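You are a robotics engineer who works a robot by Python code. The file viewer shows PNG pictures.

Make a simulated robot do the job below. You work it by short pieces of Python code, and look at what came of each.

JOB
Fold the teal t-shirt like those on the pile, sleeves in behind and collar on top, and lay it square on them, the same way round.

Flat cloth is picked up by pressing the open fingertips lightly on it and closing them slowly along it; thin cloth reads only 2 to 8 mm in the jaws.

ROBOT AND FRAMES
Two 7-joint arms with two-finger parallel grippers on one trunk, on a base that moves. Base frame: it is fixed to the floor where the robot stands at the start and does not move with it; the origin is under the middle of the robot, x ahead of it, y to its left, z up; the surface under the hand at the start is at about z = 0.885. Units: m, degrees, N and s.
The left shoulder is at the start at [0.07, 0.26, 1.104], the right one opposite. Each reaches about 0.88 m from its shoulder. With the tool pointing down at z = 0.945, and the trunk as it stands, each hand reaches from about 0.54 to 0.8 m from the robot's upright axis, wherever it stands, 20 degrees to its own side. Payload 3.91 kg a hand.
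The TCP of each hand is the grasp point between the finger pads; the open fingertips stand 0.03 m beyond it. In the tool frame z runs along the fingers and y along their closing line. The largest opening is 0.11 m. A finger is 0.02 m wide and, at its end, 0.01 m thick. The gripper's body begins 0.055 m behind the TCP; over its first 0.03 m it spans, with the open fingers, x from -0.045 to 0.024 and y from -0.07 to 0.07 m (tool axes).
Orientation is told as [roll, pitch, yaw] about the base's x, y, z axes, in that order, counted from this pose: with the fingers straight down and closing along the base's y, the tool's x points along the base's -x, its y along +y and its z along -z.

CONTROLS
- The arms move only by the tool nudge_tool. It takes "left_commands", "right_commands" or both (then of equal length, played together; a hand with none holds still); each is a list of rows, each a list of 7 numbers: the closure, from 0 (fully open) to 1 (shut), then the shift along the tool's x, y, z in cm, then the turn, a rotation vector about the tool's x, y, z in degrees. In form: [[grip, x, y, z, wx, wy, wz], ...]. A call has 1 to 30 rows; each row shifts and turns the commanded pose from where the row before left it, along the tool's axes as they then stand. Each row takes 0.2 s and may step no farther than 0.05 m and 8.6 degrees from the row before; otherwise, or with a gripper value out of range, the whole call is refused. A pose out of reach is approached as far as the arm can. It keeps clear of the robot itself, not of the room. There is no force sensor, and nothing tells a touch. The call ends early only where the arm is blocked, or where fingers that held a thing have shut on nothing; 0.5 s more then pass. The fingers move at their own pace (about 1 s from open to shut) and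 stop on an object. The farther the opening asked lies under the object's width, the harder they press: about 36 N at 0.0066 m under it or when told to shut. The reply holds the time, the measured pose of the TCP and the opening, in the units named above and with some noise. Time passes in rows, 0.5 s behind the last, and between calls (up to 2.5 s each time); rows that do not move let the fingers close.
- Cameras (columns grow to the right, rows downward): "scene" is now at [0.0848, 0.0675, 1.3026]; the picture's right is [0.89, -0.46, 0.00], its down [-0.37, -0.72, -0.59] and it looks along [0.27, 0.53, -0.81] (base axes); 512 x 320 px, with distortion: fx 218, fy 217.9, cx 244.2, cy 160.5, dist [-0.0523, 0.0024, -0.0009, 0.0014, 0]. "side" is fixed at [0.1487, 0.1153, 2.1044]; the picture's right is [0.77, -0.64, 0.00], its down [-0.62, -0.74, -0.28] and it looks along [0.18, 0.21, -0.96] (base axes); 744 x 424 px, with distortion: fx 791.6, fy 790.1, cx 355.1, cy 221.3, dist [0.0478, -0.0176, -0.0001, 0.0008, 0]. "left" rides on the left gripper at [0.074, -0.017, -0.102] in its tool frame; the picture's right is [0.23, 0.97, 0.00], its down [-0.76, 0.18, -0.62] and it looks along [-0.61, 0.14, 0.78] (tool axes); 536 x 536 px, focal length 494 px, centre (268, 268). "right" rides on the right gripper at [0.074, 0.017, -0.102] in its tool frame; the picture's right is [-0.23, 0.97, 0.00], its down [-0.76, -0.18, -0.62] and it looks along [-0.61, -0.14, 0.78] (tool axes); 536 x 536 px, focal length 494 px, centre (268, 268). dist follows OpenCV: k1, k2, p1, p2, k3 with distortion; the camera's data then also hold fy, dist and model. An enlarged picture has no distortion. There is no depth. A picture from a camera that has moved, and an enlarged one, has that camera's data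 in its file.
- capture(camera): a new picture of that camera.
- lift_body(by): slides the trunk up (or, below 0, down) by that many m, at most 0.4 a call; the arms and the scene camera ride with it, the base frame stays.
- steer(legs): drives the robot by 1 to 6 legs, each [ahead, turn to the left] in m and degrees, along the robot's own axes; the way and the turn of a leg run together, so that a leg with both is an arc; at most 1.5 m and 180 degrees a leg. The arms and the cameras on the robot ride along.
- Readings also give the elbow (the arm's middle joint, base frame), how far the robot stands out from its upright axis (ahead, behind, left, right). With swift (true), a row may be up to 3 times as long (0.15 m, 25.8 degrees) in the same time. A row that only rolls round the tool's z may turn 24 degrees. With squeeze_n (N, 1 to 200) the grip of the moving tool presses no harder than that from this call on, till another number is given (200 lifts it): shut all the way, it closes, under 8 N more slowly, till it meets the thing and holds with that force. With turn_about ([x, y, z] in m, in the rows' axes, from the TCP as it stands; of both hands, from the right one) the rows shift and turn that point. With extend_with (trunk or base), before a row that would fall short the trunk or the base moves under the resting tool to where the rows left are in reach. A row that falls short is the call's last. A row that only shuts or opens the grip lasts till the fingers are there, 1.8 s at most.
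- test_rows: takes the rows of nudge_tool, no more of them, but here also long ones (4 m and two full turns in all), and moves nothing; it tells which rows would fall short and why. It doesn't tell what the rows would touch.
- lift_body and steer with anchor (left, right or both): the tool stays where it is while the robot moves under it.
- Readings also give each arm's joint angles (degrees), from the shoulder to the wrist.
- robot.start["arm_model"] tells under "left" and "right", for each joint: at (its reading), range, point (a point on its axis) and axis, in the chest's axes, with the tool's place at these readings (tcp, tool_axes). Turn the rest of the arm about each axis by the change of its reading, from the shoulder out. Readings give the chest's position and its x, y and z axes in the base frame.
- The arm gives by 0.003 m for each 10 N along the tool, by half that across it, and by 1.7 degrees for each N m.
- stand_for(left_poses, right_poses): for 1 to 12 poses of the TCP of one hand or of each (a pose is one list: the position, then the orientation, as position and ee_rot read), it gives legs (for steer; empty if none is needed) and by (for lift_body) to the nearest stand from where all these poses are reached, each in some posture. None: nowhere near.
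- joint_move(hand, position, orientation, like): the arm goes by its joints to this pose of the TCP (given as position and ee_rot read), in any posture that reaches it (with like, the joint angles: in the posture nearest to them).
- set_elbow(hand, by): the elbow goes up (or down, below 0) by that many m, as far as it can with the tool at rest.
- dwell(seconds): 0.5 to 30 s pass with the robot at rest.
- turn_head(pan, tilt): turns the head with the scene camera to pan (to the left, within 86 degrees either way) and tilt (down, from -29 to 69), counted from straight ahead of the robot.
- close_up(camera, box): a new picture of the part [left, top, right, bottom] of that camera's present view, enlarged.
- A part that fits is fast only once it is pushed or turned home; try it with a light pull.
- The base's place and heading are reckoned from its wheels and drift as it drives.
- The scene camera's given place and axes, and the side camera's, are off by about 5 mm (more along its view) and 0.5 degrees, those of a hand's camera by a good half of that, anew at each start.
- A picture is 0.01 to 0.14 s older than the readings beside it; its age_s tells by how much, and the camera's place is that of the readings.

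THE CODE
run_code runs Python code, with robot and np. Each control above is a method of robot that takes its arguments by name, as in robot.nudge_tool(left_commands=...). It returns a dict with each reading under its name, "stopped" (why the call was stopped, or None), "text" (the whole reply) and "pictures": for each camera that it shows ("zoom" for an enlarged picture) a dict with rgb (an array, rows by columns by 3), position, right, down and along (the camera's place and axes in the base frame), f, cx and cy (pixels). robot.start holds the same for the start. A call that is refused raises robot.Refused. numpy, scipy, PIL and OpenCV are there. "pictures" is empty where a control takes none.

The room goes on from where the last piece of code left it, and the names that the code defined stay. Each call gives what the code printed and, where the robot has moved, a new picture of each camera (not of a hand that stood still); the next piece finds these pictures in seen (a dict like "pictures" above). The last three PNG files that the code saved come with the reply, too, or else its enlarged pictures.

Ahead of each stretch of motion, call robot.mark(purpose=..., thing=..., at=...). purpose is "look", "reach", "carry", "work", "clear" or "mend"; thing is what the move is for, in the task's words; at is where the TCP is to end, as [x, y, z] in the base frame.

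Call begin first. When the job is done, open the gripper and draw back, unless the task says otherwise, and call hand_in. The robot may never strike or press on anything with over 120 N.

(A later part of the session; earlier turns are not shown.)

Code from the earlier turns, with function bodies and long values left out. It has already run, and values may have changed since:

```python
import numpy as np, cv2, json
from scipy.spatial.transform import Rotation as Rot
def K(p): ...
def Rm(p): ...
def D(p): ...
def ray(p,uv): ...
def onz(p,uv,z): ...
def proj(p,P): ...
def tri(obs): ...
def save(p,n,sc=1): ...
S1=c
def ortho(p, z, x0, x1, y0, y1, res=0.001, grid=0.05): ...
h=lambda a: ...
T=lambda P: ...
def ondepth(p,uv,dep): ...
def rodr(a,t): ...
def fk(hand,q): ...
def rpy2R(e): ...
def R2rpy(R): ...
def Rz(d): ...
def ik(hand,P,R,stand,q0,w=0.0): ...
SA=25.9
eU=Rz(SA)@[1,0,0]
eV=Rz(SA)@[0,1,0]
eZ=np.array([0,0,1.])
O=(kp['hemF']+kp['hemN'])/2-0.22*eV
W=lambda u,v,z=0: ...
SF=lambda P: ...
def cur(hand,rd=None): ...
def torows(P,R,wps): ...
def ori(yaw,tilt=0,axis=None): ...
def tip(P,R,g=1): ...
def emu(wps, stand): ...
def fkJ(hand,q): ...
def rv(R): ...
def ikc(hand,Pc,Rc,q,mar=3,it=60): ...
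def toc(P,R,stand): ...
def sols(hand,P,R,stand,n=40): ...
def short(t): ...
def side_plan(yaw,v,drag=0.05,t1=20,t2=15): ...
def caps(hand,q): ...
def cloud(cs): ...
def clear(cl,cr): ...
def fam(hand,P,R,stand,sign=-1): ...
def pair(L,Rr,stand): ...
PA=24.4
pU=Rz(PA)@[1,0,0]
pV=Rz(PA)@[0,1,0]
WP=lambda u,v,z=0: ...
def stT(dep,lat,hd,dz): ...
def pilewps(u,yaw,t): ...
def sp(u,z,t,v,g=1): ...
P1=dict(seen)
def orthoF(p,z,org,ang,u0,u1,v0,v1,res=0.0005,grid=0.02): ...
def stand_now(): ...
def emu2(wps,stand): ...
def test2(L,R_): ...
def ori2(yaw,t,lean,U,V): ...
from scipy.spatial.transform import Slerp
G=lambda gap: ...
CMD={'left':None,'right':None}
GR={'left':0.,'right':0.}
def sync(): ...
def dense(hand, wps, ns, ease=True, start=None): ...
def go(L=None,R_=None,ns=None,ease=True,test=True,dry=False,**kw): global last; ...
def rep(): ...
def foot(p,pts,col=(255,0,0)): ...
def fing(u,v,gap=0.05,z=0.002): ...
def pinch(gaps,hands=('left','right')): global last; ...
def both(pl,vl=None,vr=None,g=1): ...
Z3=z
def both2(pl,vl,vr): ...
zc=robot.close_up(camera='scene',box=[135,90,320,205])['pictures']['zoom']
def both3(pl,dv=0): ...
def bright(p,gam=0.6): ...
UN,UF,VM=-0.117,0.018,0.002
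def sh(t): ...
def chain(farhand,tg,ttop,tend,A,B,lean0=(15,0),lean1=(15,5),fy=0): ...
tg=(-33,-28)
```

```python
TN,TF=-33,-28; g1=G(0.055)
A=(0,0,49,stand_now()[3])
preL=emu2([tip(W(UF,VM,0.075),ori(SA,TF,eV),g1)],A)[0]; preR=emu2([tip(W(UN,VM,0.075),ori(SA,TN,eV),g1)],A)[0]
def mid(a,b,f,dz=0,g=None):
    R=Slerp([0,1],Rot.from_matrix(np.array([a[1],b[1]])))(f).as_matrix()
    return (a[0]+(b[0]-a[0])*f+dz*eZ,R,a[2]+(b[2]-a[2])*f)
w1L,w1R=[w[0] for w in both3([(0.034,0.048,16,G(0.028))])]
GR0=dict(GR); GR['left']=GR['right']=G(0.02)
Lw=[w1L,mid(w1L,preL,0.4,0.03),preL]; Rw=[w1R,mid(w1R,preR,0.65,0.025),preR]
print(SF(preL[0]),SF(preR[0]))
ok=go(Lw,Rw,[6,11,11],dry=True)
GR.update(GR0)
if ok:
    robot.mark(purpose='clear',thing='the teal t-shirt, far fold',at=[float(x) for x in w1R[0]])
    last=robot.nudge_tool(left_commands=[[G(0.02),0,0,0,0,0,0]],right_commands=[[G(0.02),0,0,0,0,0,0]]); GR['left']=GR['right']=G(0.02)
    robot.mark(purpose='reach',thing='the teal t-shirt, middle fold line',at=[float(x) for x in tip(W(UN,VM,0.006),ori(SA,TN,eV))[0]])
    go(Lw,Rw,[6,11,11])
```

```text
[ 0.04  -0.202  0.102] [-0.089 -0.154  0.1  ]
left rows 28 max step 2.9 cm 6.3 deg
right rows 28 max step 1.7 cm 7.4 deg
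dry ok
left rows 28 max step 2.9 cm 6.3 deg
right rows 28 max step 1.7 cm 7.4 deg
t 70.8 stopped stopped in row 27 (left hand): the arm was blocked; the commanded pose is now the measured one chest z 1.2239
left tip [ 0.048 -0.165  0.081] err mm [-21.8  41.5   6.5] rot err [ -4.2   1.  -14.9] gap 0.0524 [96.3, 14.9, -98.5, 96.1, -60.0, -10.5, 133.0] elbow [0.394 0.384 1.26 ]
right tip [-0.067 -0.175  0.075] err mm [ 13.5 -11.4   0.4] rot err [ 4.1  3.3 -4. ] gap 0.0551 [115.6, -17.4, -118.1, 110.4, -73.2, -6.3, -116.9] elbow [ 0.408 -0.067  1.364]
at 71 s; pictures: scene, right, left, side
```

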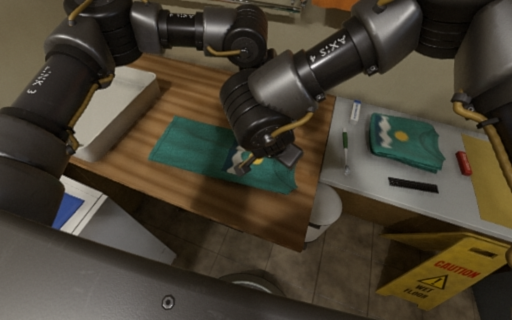

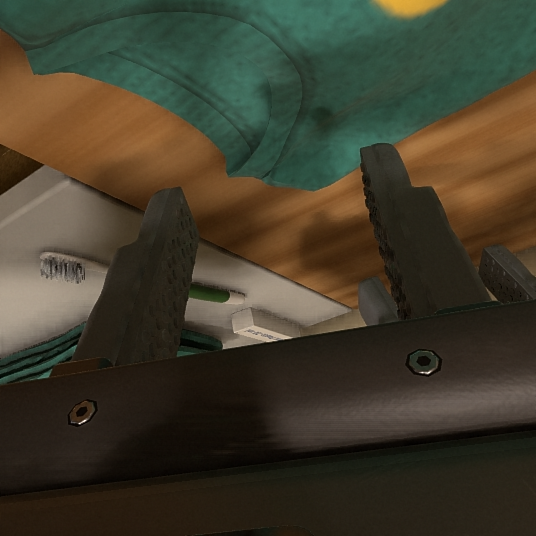

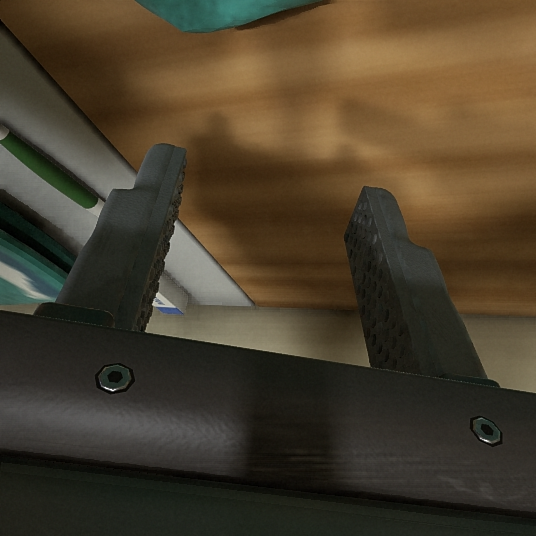

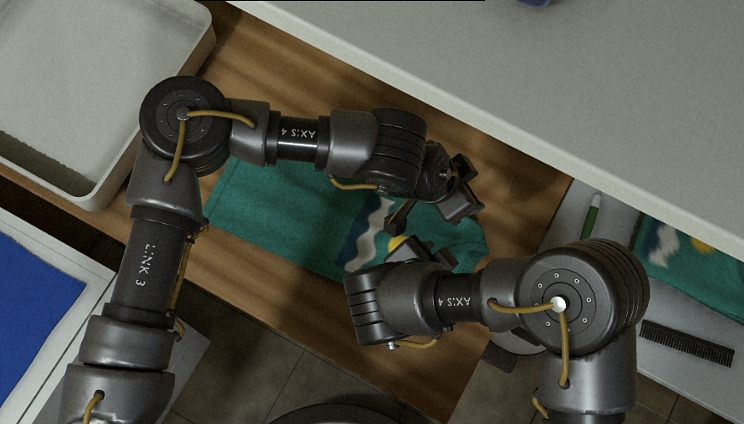

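```python
print(last['text'])
sync()
P8=dict(seen); R8=last
def box(c,s,R=np.eye(3)):
    return np.array([np.array(c)+R@(np.array([a,b,d])*s/2) for a in(-1,1) for b in(-1,1) for d in(-1,1)])
ED=[(0,1),(0,2),(0,4),(1,3),(1,5),(2,3),(2,6),(3,7),(4,5),(4,6),(5,7),(6,7)]
def handboxes(hand):
    s=-1 if hand=='left' else 1
    rt=np.array([-0.226*s,0.974,0]); al=np.array([-0.607,-0.14*s,0.783]); dn=np.cross(al,rt); Rc=np.array([rt,dn,al]).T
    cam=np.array([0.074,0.017*s,-0.102])
    return [box([-0.0105,0,-0.07],np.array([0.069,0.14,0.03])),box(cam-al*0.013,np.array([0.036,0.036,0.026]),Rc)]
def draw(p,hand,pose,sc=2,boxes=None):
    im=cv2.resize(bright(p,0.6),None,fx=sc,fy=sc,interpolation=cv2.INTER_CUBIC) if isinstance(p,dict) else p
    return im
def overlay(p,poses,sc=2):
    im=cv2.resize(bright(p,0.55),None,fx=sc,fy=sc,interpolation=cv2.INTER_CUBIC)
    for hand,(P,R) in poses.items():
        for b in handboxes(hand):
            uv=((proj(p,b@R.T+P)+0.5)*sc-0.5).round().astype(int)
            for i,j in ED: cv2.line(im,tuple(uv[i]),tuple(uv[j]),(255,60,60),1)
    return im
Za=robot.close_up(camera='side',box=[330,110,520,330])['pictures']['zoom']
save(overlay(Za,dict(left=cur('left'),right=cur('right'))),'a.png')
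save(overlay(zc,dict(left=sp(0.04,0.035,0,0.191)[:2],right=sp(0.0395,0.035,0,-0.1855)[:2]),3),'b.png')
save(overlay(Z3,dict(left=sp(0.055,0.165,0,0.192)[:2],right=sp(0.0545,0.165,0,-0.187)[:2]),3),'c.png')
```

```text
t: 70.8
left_position: [0.5048, 0.2934, 0.993]
left_ee_rot: [-4.7, -27.1, -7.3]
left_finger_gap: 0.0524
left_joint angles: [96.3, 14.9, -98.5, 96.1, -60.0, -10.5, 133.0]
left_elbow: [0.232, 0.499, 1.26]
right_position: [0.4035, 0.2275, 0.9856]
right_ee_rot: [5.0, -29.9, -1.2]
right_finger_gap: 0.0551
right_joint angles: [115.6, -17.4, -118.1, 110.4, -73.2, -6.3, -116.9]
right_elbow: [0.405, 0.082, 1.364]
left joints allow a turn about the tool's z of: [330.0, -40.0]
right joints allow a turn about the tool's z of: [100.0, -50.0]
trunk travel left (down, up): [-0.734, 0.206]
robot x, y, heading: [0.0024, -0.0016, 28.3]
stands out: [0.62, 0.28, 0.39, 0.33]
chest position: [-0.0006, 0.0023, 1.2239]
chest axes: [[0.8787, 0.4773, -0.0005], [-0.4773, 0.8787, -0.0021], [-0.0006, 0.0021, 1.0]]
head pan, tilt: [14.0, 55.1]
stopped in row 27 (left hand): the arm was blocked; the commanded pose is now the measured one
at 71 s; pictures: a.png, b.png, c.png
```

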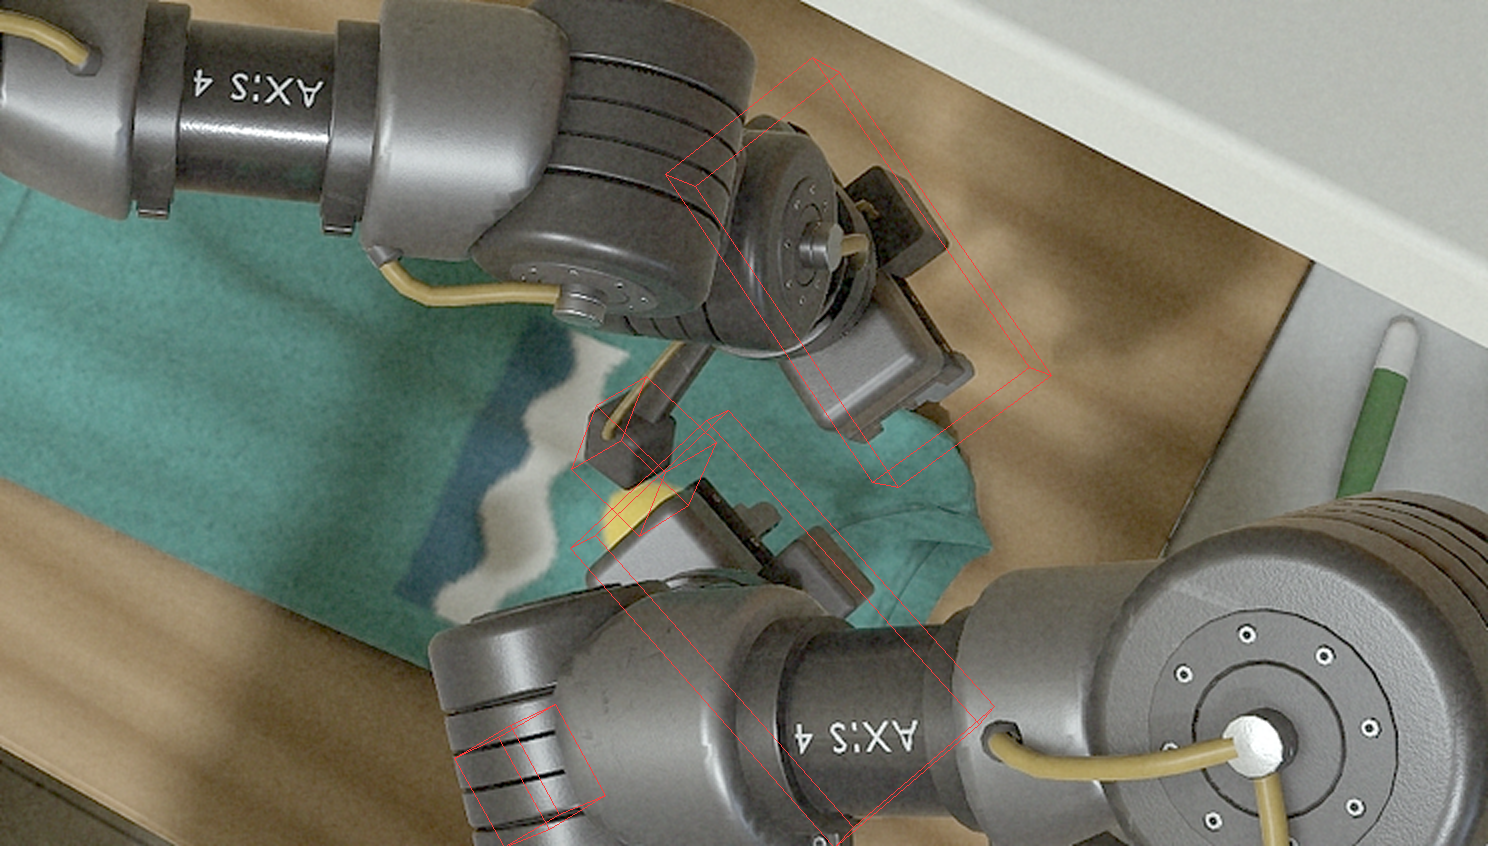

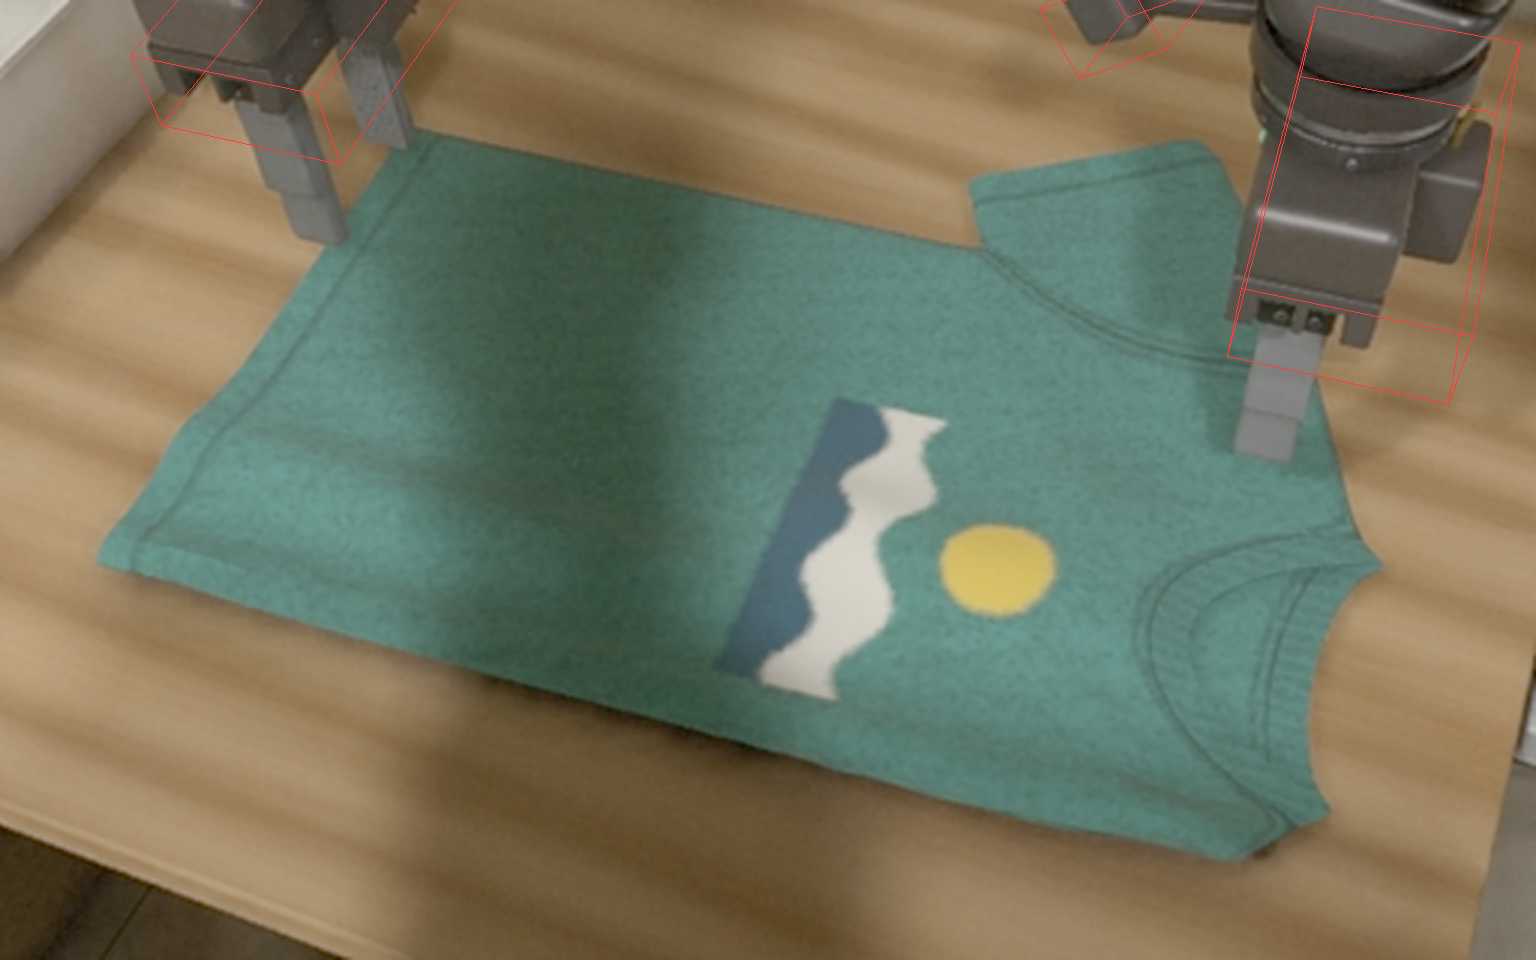

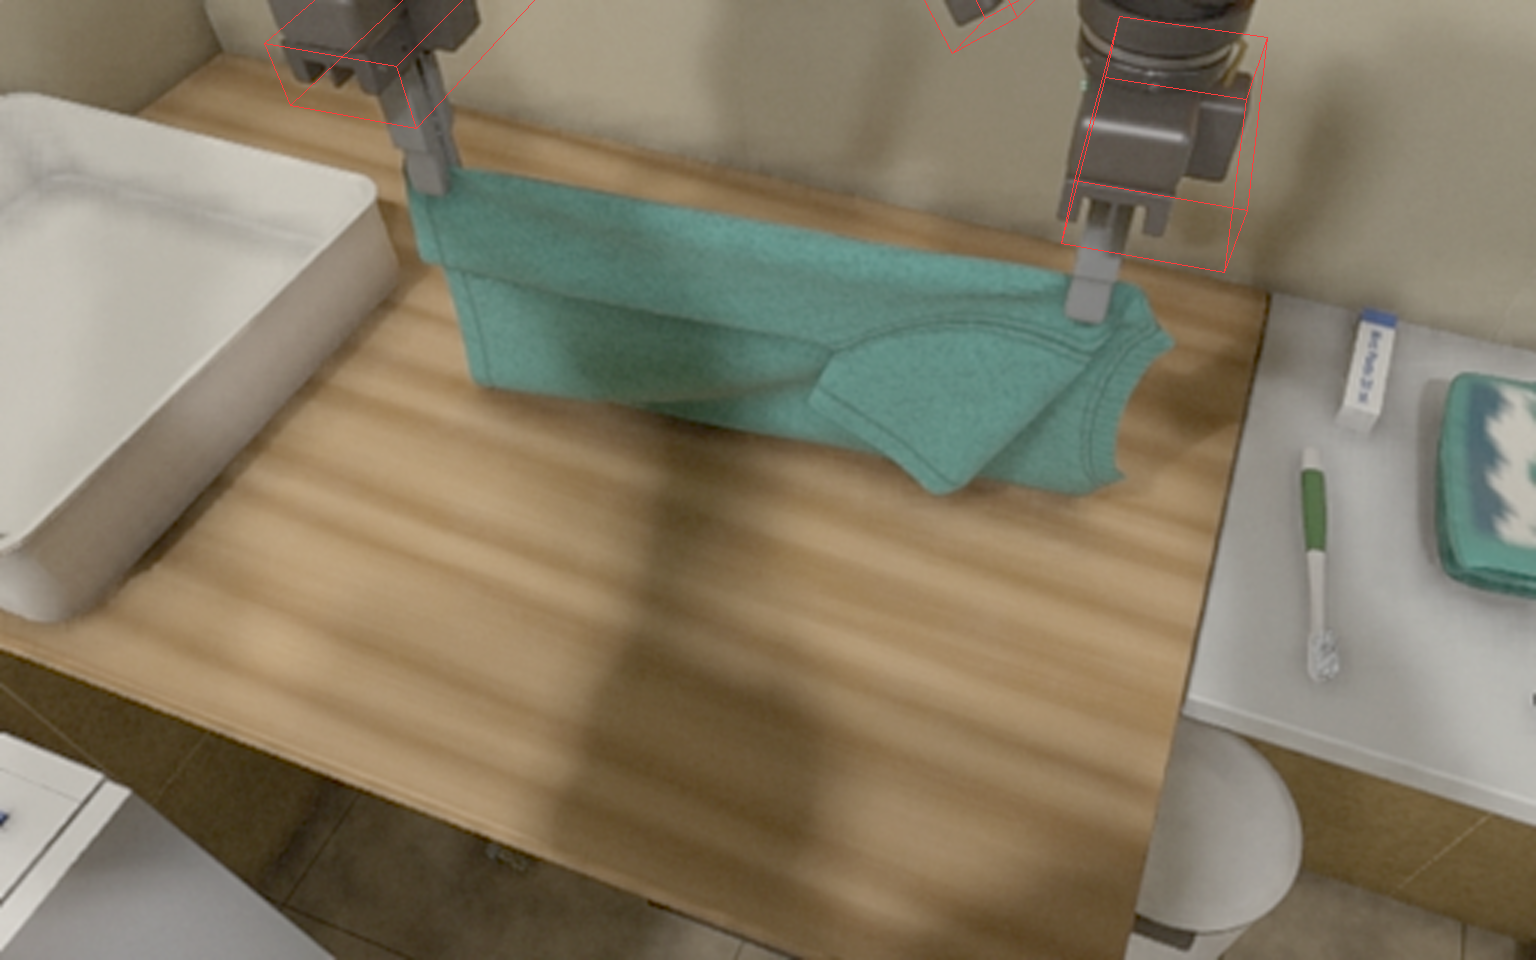

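```python
from scipy.spatial import cKDTree
def boxpts(c,s,R=np.eye(3),st=0.005):
    g=[np.linspace(-x/2,x/2,max(2,int(np.ceil(x/st))+1)) for x in s]
    Pq=np.stack(np.meshgrid(*g,indexing='ij'),-1).reshape(-1,3)
    return Pq@R.T+np.array(c)
def cylpts(r,z0,z1,st=0.006):
    out=[]
    for z in np.linspace(z0,z1,max(2,int(abs(z1-z0)/st)+1)):
        for rr in (r,r*0.66,r*0.33):
            a=np.linspace(0,2*np.pi,max(6,int(2*np.pi*rr/st)),endpoint=False); out.append(np.c_[rr*np.cos(a),rr*np.sin(a),np.full(len(a),z)])
    return np.vstack(out)
def handparts(hand):
    s=-1 if hand=='left' else 1
    rt=np.array([-0.226*s,0.974,0]); al=np.array([-0.607,-0.14*s,0.783]); dn=np.cross(al,rt); Rc=np.array([rt,dn,al]).T
    cam=np.array([0.074,0.017*s,-0.102])
    return dict(body=boxpts([0,0,-0.075],[0.046,0.114,0.042]),back=boxpts([-0.034,0,-0.078],[0.023,0.038,0.036]),fing=boxpts([0,0,-0.0125],[0.022,0.085,0.085]),
                flange=cylpts(0.035,-0.096,-0.135),wrist=cylpts(0.045,-0.135,-0.235),cam=boxpts(cam-al*0.015,[0.028,0.028,0.028],Rc),
                stalk=np.linspace([0.03,0.007*s,-0.12],cam-al*0.02,10))
HP={k:handparts(k) for k in('left','right')}
HT={k:{n:cKDTree(v) for n,v in HP[k].items()} for k in HP}
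def hclear(Lp,Rp,n=2):
    PLx,RL=Lp[:2]; PRx,RR=Rp[:2]; out=[]
    for a,pa in HP['left'].items():
        q=((pa@RL.T+PLx)-PRx)@RR
        for b,tb in HT['right'].items(): out.append((round(tb.query(q)[0].min()*1000),a,b))
    return sorted(out)[:n]
sL=both3([(0.021,0.013,20)],0.0015)
dL=dense('left',Lw,[6,11,11],start=sL[0][0][:2]); dR=dense('right',Rw,[6,11,11],start=sL[1][0][:2])
for i in range(17,28): print(i+1,hclear(dL[i],dR[i],3),round(np.linalg.norm(dL[i][0]-cur('left')[0])*1000))
print('now',hclear(cur('left'),cur('right'),3))
im=cv2.resize(bright(Za,0.55),None,fx=2,fy=2,interpolation=cv2.INTER_CUBIC)
for hand in HP:
    P,R=cur(hand)
    for n_,pp in HP[hand].items():
        uv=((proj(Za,pp@R.T+P)+0.5)*2-0.5).astype(np.float32); cv2.polylines(im,[cv2.convexHull(uv).round().astype(np.int32)],True,(255,60,60),1)
save(im,'a.png')
```

```text
18 [(61, 'body', 'body'), (75, 'body', 'fing'), (76, 'fing', 'body')] 134
19 [(45, 'body', 'body'), (59, 'fing', 'body'), (61, 'body', 'fing')] 108
20 [(28, 'body', 'body'), (43, 'body', 'fing'), (44, 'fing', 'body')] 84
21 [(20, 'body', 'body'), (34, 'body', 'fing'), (38, 'cam', 'body')] 60
22 [(14, 'cam', 'body'), (27, 'body', 'back'), (30, 'stalk', 'body')] 39
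23 [(1, 'cam', 'body'), (8, 'cam', 'fing'), (8, 'stalk', 'body')] 21
24 [(0, 'cam', 'body'), (3, 'stalk', 'body'), (4, 'cam', 'fing')] 4
25 [(1, 'cam', 'back'), (1, 'cam', 'body'), (4, 'cam', 'fing')] 11
26 [(0, 'cam', 'back'), (0, 'cam', 'body'), (1, 'stalk', 'back')] 24
27 [(1, 'cam', 'back'), (1, 'cam', 'body'), (5, 'stalk', 'back')] 36
28 [(0, 'cam', 'back'), (2, 'cam', 'body'), (9, 'stalk', 'back')] 47
now [(4, 'cam', 'body'), (18, 'cam', 'fing'), (22, 'stalk', 'body')]
at 71 s; pictures: a.png
```

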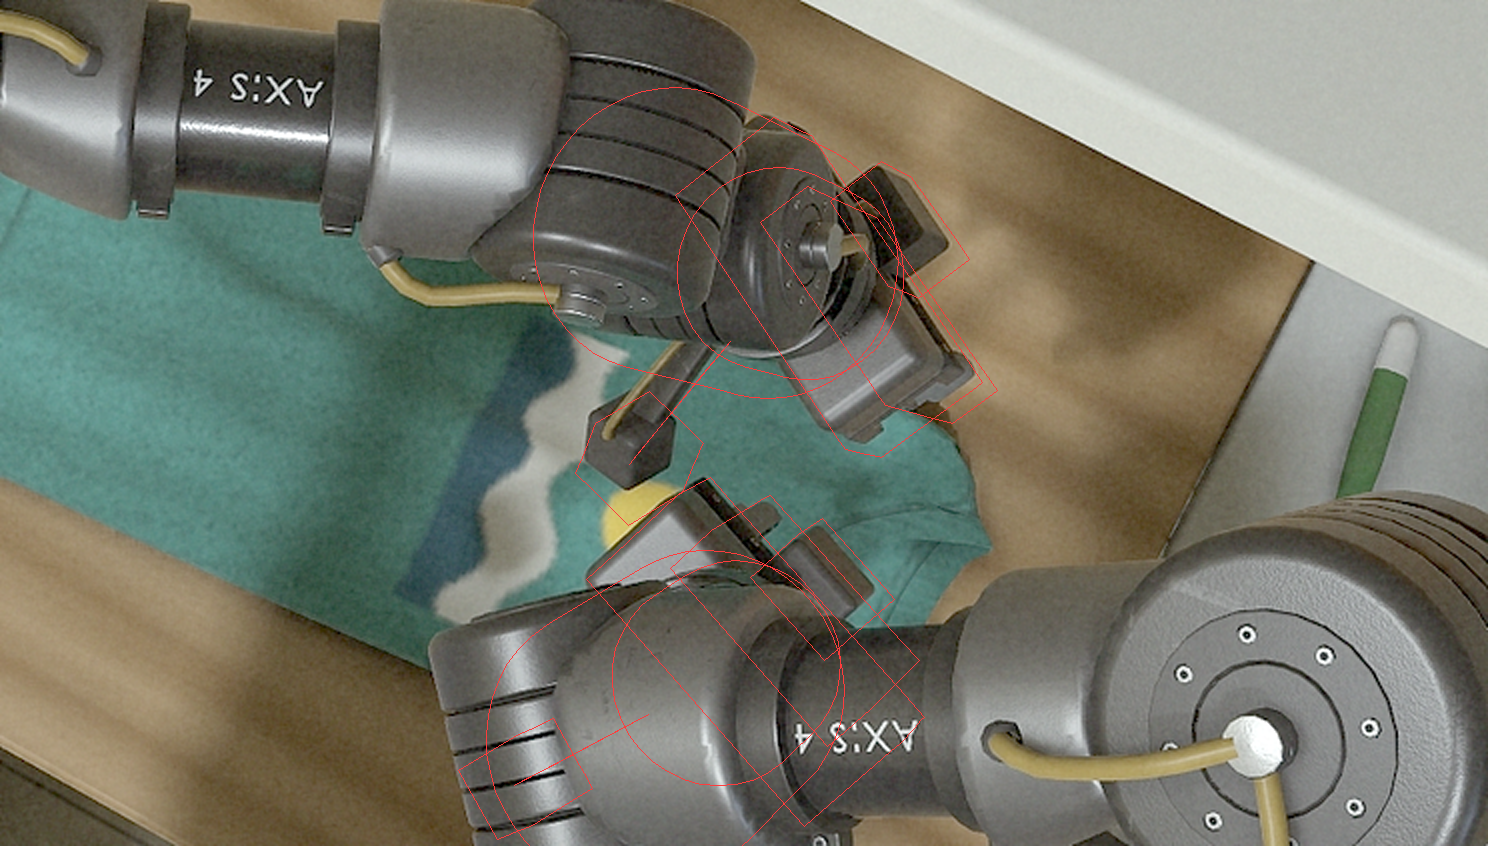

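```python
sep=0.145
for fy in(0,-180):
    print('far yaw',fy)
    for tf in(0,-10,-20,-30,-40):
        print(tf,[(tn,hclear(tip(W(sep,0,0),ori(SA+fy,tf,eV)),tip(W(0,0,0),ori(SA,tn,eV)),1)[0]) for tn in(tf,tf-10,tf-15,tf-20)])
for dl in (15,30):
    print('lean',dl,[(tn,tf,hclear(tip(W(sep,0,0),ori2(SA,tf,dl,eU,eV)),tip(W(0,0,0),ori(SA,tn,eV)),1)[0]) for tn,tf in((-45,-40),(-50,-40),(-55,-40))])
Zs=robot.close_up(camera='scene',box=[135,100,320,215])['pictures']['zoom']; save(Zs,'a.png',2)
save(orthoF(Zs,0.892,O,SA,-0.2,0.1,-0.27,0.25,0.0005,0.02),'b.png')
```

```text
far yaw 0
0 [(0, (6, 'cam', 'flange')), (-10, (22, 'cam', 'back')), (-15, (31, 'cam', 'back')), (-20, (42, 'cam', 'back'))]
-10 [(-10, (1, 'cam', 'back')), (-20, (12, 'cam', 'back')), (-25, (22, 'cam', 'back')), (-30, (31, 'cam', 'back'))]
-20 [(-20, (1, 'cam', 'back')), (-30, (2, 'cam', 'back')), (-35, (10, 'cam', 'back')), (-40, (19, 'cam', 'back'))]
-30 [(-30, (1, 'cam', 'back')), (-40, (12, 'cam', 'back')), (-45, (19, 'cam', 'back')), (-50, (26, 'cam', 'back'))]
-40 [(-40, (1, 'cam', 'fing')), (-50, (5, 'cam', 'fing')), (-55, (8, 'cam', 'fing')), (-60, (13, 'cam', 'fing'))]
far yaw -180
0 [(0, (54, 'back', 'back')), (-10, (70, 'back', 'back')), (-15, (79, 'back', 'back')), (-20, (88, 'back', 'back'))]
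-10 [(-10, (52, 'back', 'back')), (-20, (68, 'back', 'back')), (-25, (77, 'back', 'back')), (-30, (85, 'back', 'back'))]
-20 [(-20, (46, 'wrist', 'back')), (-30, (65, 'back', 'back')), (-35, (73, 'wrist', 'back')), (-40, (81, 'wrist', 'back'))]
-30 [(-30, (35, 'wrist', 'back')), (-40, (52, 'wrist', 'back')), (-45, (60, 'wrist', 'back')), (-50, (69, 'wrist', 'back'))]
-40 [(-40, (21, 'wrist', 'back')), (-50, (37, 'wrist', 'back')), (-55, (46, 'wrist', 'back')), (-60, (54, 'wrist', 'back'))]
lean 15 [(-45, -40, (2, 'cam', 'fing')), (-50, -40, (5, 'cam', 'fing')), (-55, -40, (9, 'cam', 'fing'))]
lean 30 [(-45, -40, (2, 'cam', 'fing')), (-50, -40, (3, 'cam', 'fing')), (-55, -40, (7, 'cam', 'fing'))]
at 71 s; pictures: a.png, b.png
```

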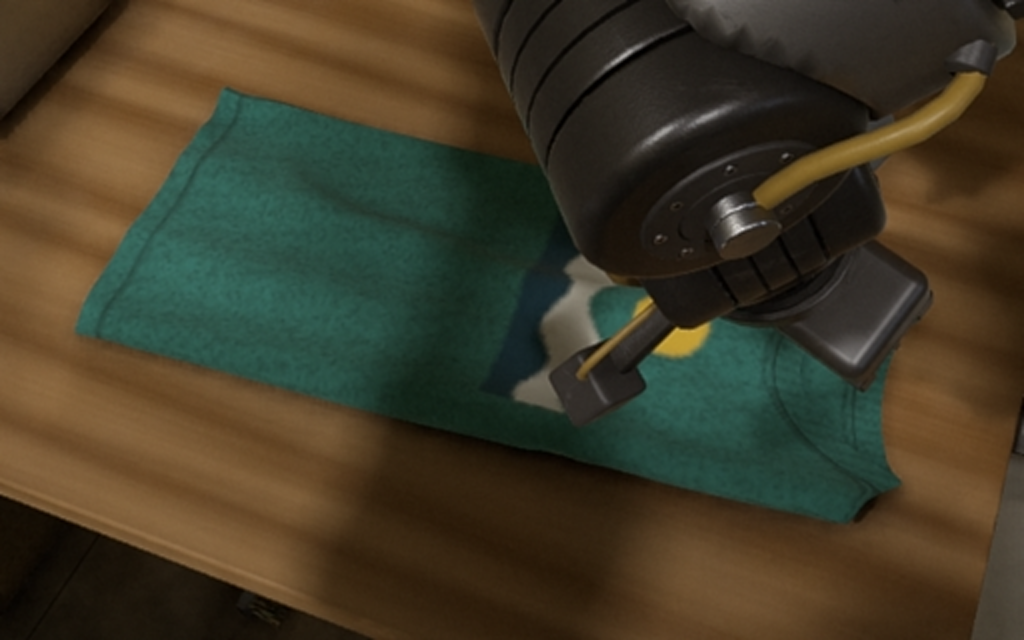

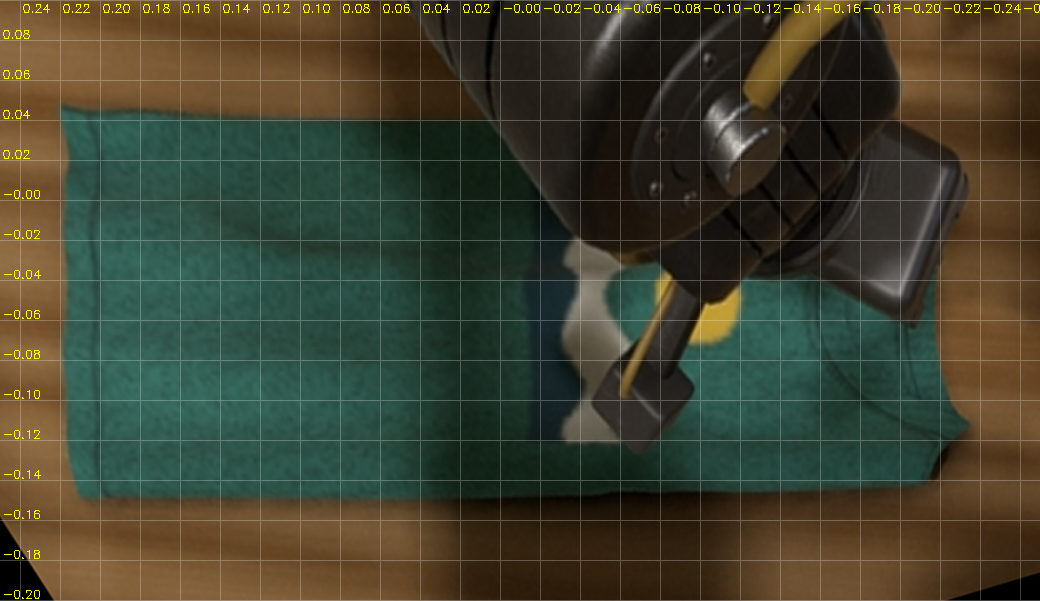

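```python
UN,UF,VM=-0.118,0.022,0.002; FY=-180
def chain(tg,ttop,tend,A,B,lean0=(25,10),lean1=(15,5)):
    out={}
    for hnd in('left','right'):
        far=int(hnd=='left'); u=UF if far else UN; yw=FY*far; i=1-far; s=1 if far else -1
        t=tg[far]; t1=ttop[far]; t2=tend[far]
        a=[tip(W(u+0.02*s,0.03*s,0.09),ori(SA+yw/2,t,eV)),tip(W(u,VM,0.06),ori(SA+yw,t,eV)),tip(W(u,VM,0.006),ori(SA+yw,t,eV)),tip(W(u,VM-0.04,0.26),ori2(SA+yw,t,s*5,eU,eV))]
        pu=0.073 if far else -0.067
        b=[tip(WP(pu,-0.21,0.213),ori2(PA+yw,t1,lean0[i],pU,pV)),tip(WP(pu,-0.11,0.11),ori2(PA+yw,(t1+t2)/2,(lean0[i]+lean1[i])/2,pU,pV)),tip(WP(pu,-0.005,0.02),ori2(PA+yw,t2,lean1[i],pU,pV)),tip(WP(pu-0.03,0.01,0.07),ori2(PA+yw,t2,lean1[i],pU,pV))]
        out[hnd]=emu2(a,A)+emu2(b,B)
    return out['left'],out['right']
dz=stand_now()[3]
for tg in((-30,-30),(-30,-25)):
  for hd in (43,46,49):
    L,R_=chain(tg,(-45,-40),(-33,-30),(0,0,hd,dz),stT(0.09,-0.26,22,dz)); print(tg,hd,sh(test2(L,R_)))
print([hclear(a,b,1)[0] for a,b in zip(L,R_)])
for s_ in [(0.06,-0.2,15),(0.06,-0.26,22),(0.09,-0.22,18),(0.12,-0.26,22),(0.09,-0.3,24),(0.09,-0.26,26),(0.09,-0.26,18)]:
  for l1 in((15,5),(20,15)):
    L,R_=chain((-30,-28),(-45,-40),(-33,-30),(0,0,46,dz),stT(*s_,dz),lean1=l1); print(s_,l1,sh(test2(L,R_)))
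```

```text
(-30, -30) 43 right: row 2, 3 (row 2: the arm would meet the robot's body; short by 0.022 m and 0.0
(-30, -30) 46 OK
(-30, -30) 49 OK
(-30, -25) 43 right: row 2, 3 (row 2: the arm would meet the robot's body; short by 0.022 m and 0.0
(-30, -25) 46 OK
(-30, -25) 49 OK
[(83, 'body', 'back'), (45, 'wrist', 'back'), (45, 'wrist', 'back'), (45, 'wrist', 'back'), (24, 'wrist', 'back'), (30, 'wrist', 'back'), (35, 'wrist', 'back'), (35, 'wrist', 'back')]
(0.06, -0.2, 15) (15, 5) right: row 5 (row 5: joint 3, 7 at its end; short by 0.013 m and 2.0
(0.06, -0.2, 15) (20, 15) right: row 5, 7, 8 (row 5: joint 3, 7 at its end; short by 0.013 m and 2.0
(0.06, -0.26, 22) (15, 5) OK
(0.06, -0.26, 22) (20, 15) right: row 7, 8 (row 7: joint 2, 7 at its end; short by 0.023 m and 1.0
(0.09, -0.22, 18) (15, 5) OK
(0.09, -0.22, 18) (20, 15) right: row 8 (row 8: the arm would meet the robot's body; short by 0.02 m and 0.0
(0.12, -0.26, 22) (15, 5) OK
(0.12, -0.26, 22) (20, 15) right: row 7, 8 (row 7: joint 2, 5 at its end; short by 0.013 m and 1.0
(0.09, -0.3, 24) (15, 5) OK
(0.09, -0.3, 24) (20, 15) right: row 7, 8 (row 7: joint 2, 5 at its end; short by 0.033 m and 2.0
(0.09, -0.26, 26) (15, 5) OK
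(0.09, -0.26, 26) (20, 15) right: row 8 (row 8: the arm would meet the robot's body; short by 0.005 m and 0.0
(0.09, -0.26, 18) (15, 5) OK
(0.09, -0.26, 18) (20, 15) right: row 7, 8 (row 7: joint 2, 5, 7 at its end; short by 0.035 m and 2.0
at 71 s; pictures: scene, side
```

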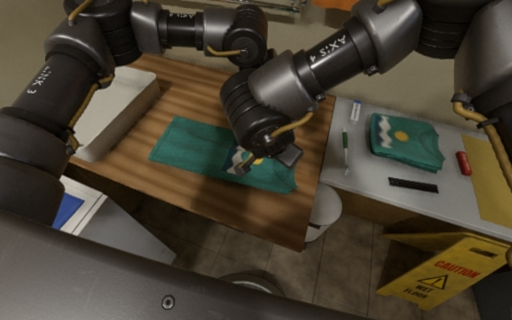

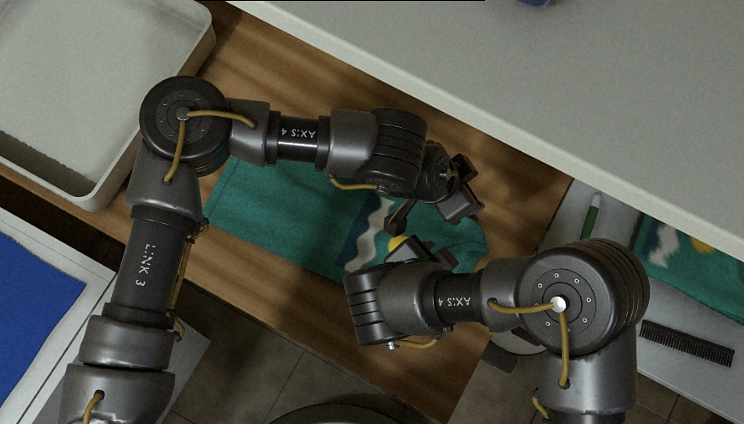

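```python
_go=go
def go(L=None,R_=None,ns=None,ease=True,minclear=10,**kw):
    N=int(sum(ns))
    dl=dense('left',L,ns,ease) if L else [CMD['left']]*N; dr=dense('right',R_,ns,ease) if R_ else [CMD['right']]*N
    cl=[hclear(a,b,1)[0] for a,b in zip(dl,dr)]; print('hand clearance mm',[c[0] for c in cl],min(cl))
    if min(cl)[0]<minclear: print('NOT RUN: too close'); return False
    return _go(L,R_,ns,ease,**kw)
TN,TF=-30,-28
A=(0,0,48,stand_now()[3])
GR['left']=GR['right']=g1
preL=emu2([tip(W(UF,VM,0.075),ori(SA+FY,TF,eV),g1)],A)[0]; preR=emu2([tip(W(UN,VM,0.075),ori(SA,TN,eV),g1)],A)[0]
cL=CMD['left']+(g1,); cR=CMD['right']+(g1,)
print(np.degrees(rv(cL[1].T@preL[1])))
robot.mark(purpose='mend',thing='turn the left hand camera away from the right hand',at=[float(x) for x in preL[0]])
m=mid(cL,preL,0.4); m=(m[0]+0.012*eU+0.008*eV,m[1],m[2])
go([m,preL],[mid(cR,preR,0.8),preR],[9,13],ease=False)
```

```text
[ -2.048  16.186 167.103]
hand clearance mm [12, 20, 27, 30, 33, 36, 39, 40, 41, 39, 38, 38, 40, 43, 46, 48, 46, 45, 43, 41, 39, 37] (12, 'cam', 'body')
left rows 22 max step 0.4 cm 7.7 deg
right rows 22 max step 0.3 cm 0.6 deg
t 75.8 stopped None chest z 1.223
left tip [ 0.061 -0.195  0.075] err mm [ 3.7  1.2 -0.3] rot err [1.7 0.6 3.5] gap 0.0554 [112.4, -4.8, -125.1, 92.5, -48.5, -6.6, -11.2] elbow [0.392 0.259 1.349]
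right tip [-0.075 -0.152  0.074] err mm [ 1.  -2.1 -0.7] rot err [-1.7 -0.6 -0.2] gap 0.0551 [115.4, -22.2, -117.0, 104.2, -75.4, -1.2, -125.3] elbow [ 0.391 -0.04   1.356]
at 76 s; pictures: scene, right, left, side
```

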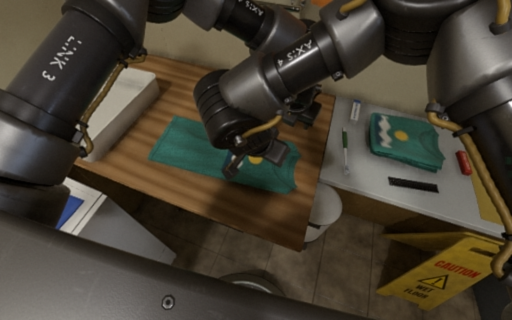

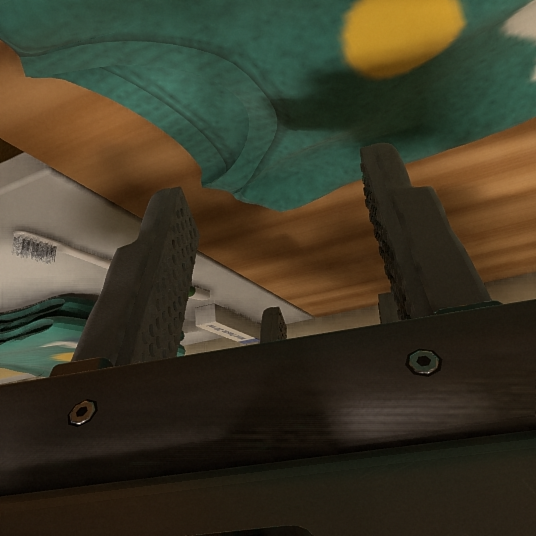

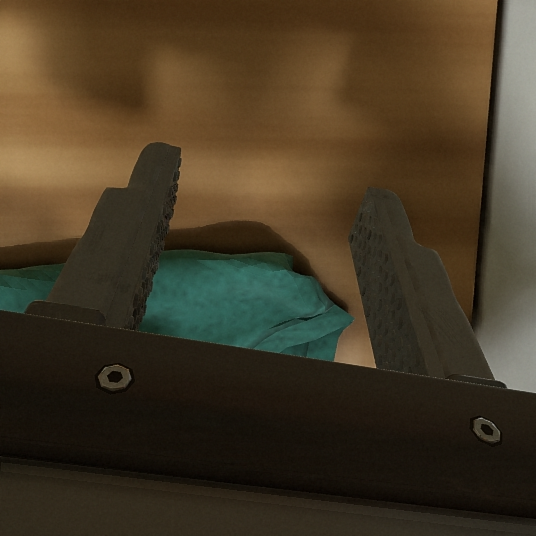

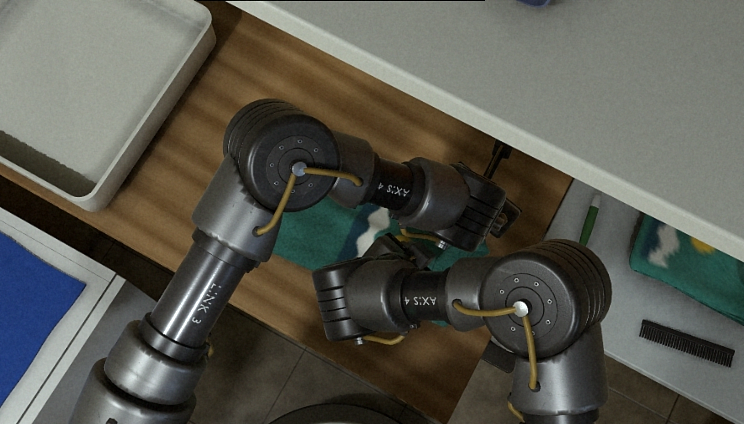

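```python
print(last['chest position'],last['chest axes'])
def armclear(rd):
    out=[]
    for a,b in(('left','right'),('right','left')):
        P,R,p,_=fkJ(a,rd[a+'_joint angles']); _,_,pb,_=fkJ(b,rd[b+'_joint angles'])
        segs={'upper':(pb[1],pb[3],0.06),'fore':(pb[3],pb[4],0.045),'w':(pb[4],pb[5],0.047)}
        own={n:(v@R.T+P,0) for n,v in HP[a].items()}; own['fore']=(np.linspace(p[3],p[4],20),0.045); own['w']=(np.linspace(p[4],p[5],8),0.047)
        for n,(pts,r0) in own.items():
            for m_,(s0,s1,r_) in segs.items():
                d=s1-s0; t=np.clip((pts-s0)@d/(d@d),0,1); out.append((round((np.linalg.norm(pts-s0-t[:,None]*d,axis=1).min()-r_-r0)*1000),a,n,m_))
    return sorted(out)[:3]
print(armclear(last))
robot.mark(purpose='reach',thing='the teal t-shirt, middle fold line',at=[float(x) for x in tip(W(UN,VM,0.006),ori(SA,TN,eV))[0]])
if armclear(last)[0][0]>5:
    last=robot.steer(legs=[[0,48-stand_now()[2]]]); sync(); rep(); print(stand_now(),last['chest axes'])
```

```text
[0.0005, 0.0003, 1.223] [[0.8786, 0.4775, -0.0005], [-0.4775, 0.8786, 0.0], [0.0004, 0.0003, 1.0]]
[(28, 'left', 'fore', 'fore'), (28, 'right', 'fore', 'fore'), (41, 'left', 'w', 'fore')]
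t 77.6 stopped None chest z 1.223
left tip [0.023 0.01  0.075] err mm [0. 0. 0.] rot err [0. 0. 0.] gap 0.0554 [112.4, -4.8, -125.1, 92.7, -48.6, -6.7, -11.0] elbow [0.283 0.375 1.349]
right tip [-0.118  0.004  0.075] err mm [0. 0. 0.] rot err [0. 0. 0.] gap 0.0551 [115.4, -22.2, -116.9, 104.2, -75.4, -1.2, -125.3] elbow [0.383 0.095 1.356]
(-0.0005, 0.0009, np.float64(48.21039361916874), 0.11930000000000018) [[0.6664, 0.7456, -0.0001], [-0.7456, 0.6664, -0.0009], [-0.0006, 0.0007, 1.0]]
at 78 s; pictures: scene, right, left, side
```

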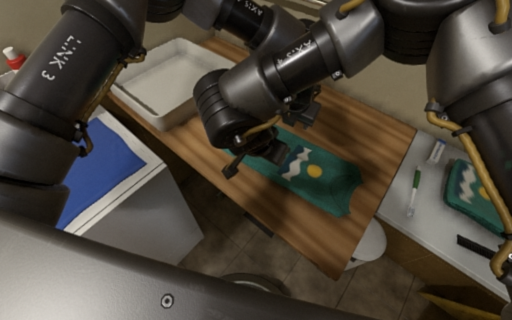

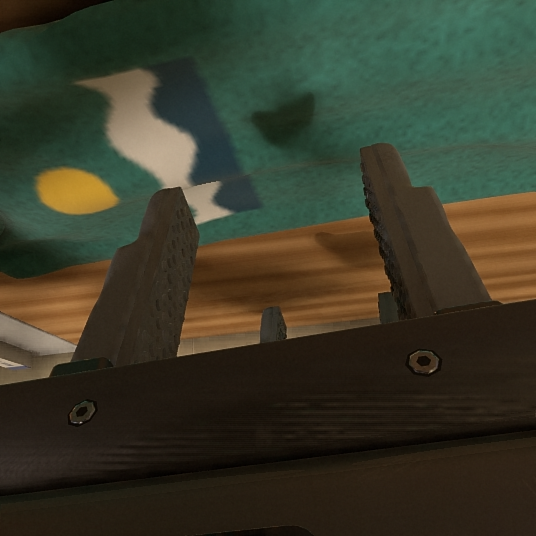

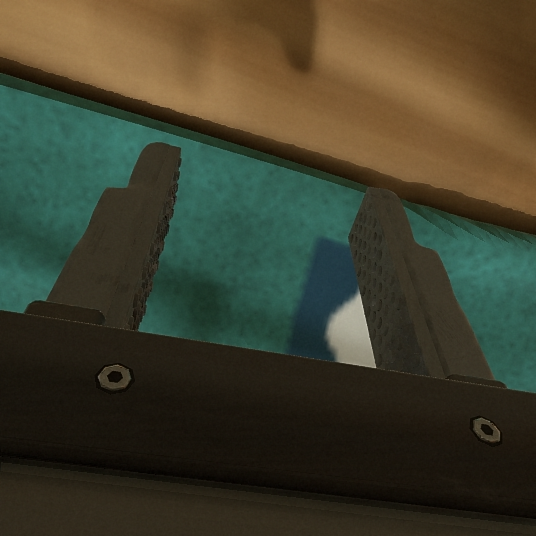

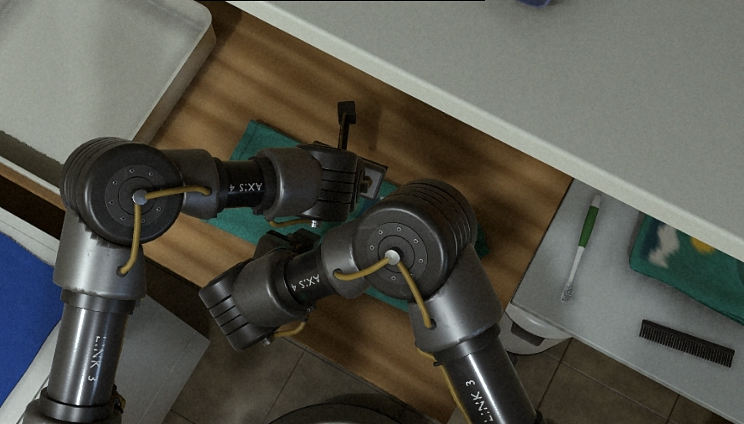

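```python
P9=dict(seen)
Zs=robot.close_up(camera='scene',box=[250,110,390,230])['pictures']['zoom']
save(np.hstack([orthoF(p,0.893,O,SA,-0.17,0.07,-0.1,0.1,0.0004,0.02) for p in (P9['right'],P9['left'],Zs)]),'a.png')
save(Zs,'b.png',2)
X,e=tri([(P9['right'],(262,207)),(P9['left'],(320,237))]); print('print far corner',SF(X),e)
```

```text
print far corner [ 0.009 -0.023  0.01 ] [array([-2.6,  0.9]), array([-3.5, -1.2])]
at 78 s; pictures: a.png, b.png
```

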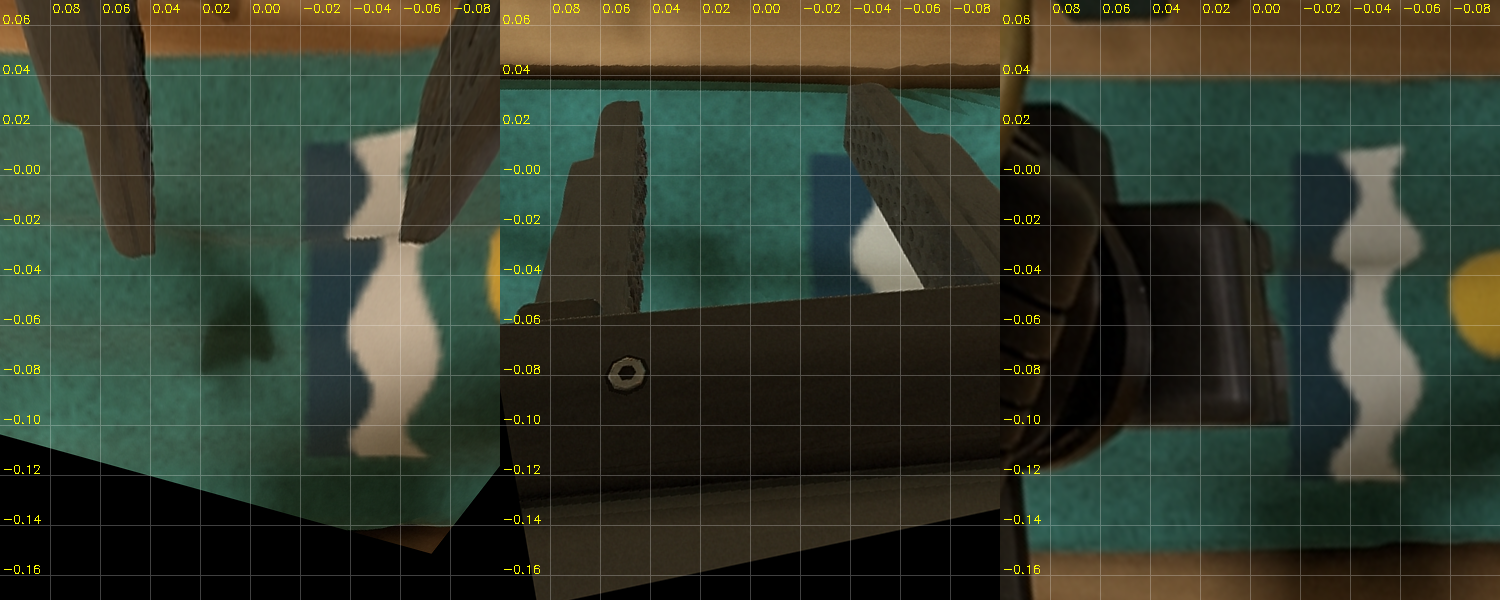

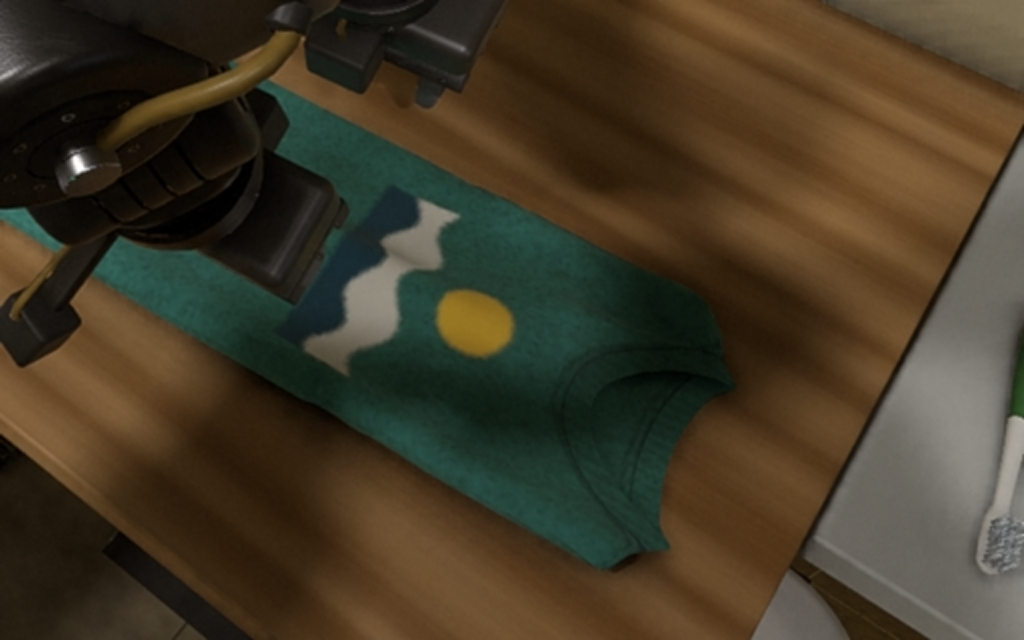

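```python
UN,UF,VM=-0.119,0.021,-0.004
def mp(v,z,g=1,tn=None,tf=None,ll=0,lr=0,du=0):
    return tip(W(UF+du,v,z),ori2(SA+FY,TF if tf is None else tf,ll,eU,eV),g),tip(W(UN-du,v,z),ori2(SA,TN if tn is None else tn,lr,eU,eV),g)
def unz(l): return [a for a,b in l],[b for a,b in l]
robot.mark(purpose='reach',thing='the teal t-shirt, middle fold line',at=[float(x) for x in mp(VM,0.006)[1][0]])
go(*unz([mp(VM,0.03,g1),mp(VM,0.006,g1)]),[5,5]); print(armclear(last))
```

```text
hand clearance mm [40, 39, 38, 37, 37, 37, 37, 37, 37, 37] (37, 'wrist', 'back')
left rows 10 max step 1.2 cm 1.3 deg
right rows 10 max step 1.2 cm 0.6 deg
t 80.4 stopped None chest z 1.2233
left tip [ 0.021 -0.005  0.008] err mm [ 0.6 -1.1  1.8] rot err [ 0.  -0.1 -0. ] gap 0.0544 [102.6, -4.0, -125.0, 90.4, -45.4, -14.4, -18.1] elbow [0.295 0.388 1.288]
right tip [-0.119 -0.005  0.009] err mm [ 0.4 -0.6  2.5] rot err [ 0.2 -0.2 -0.1] gap 0.0541 [107.0, -23.6, -123.7, 103.5, -72.8, -9.9, -121.9] elbow [0.391 0.107 1.306]
[(32, 'left', 'fore', 'fore'), (32, 'right', 'fore', 'fore'), (38, 'right', 'wrist', 'w')]
at 80 s; pictures: scene, right, left, side
```

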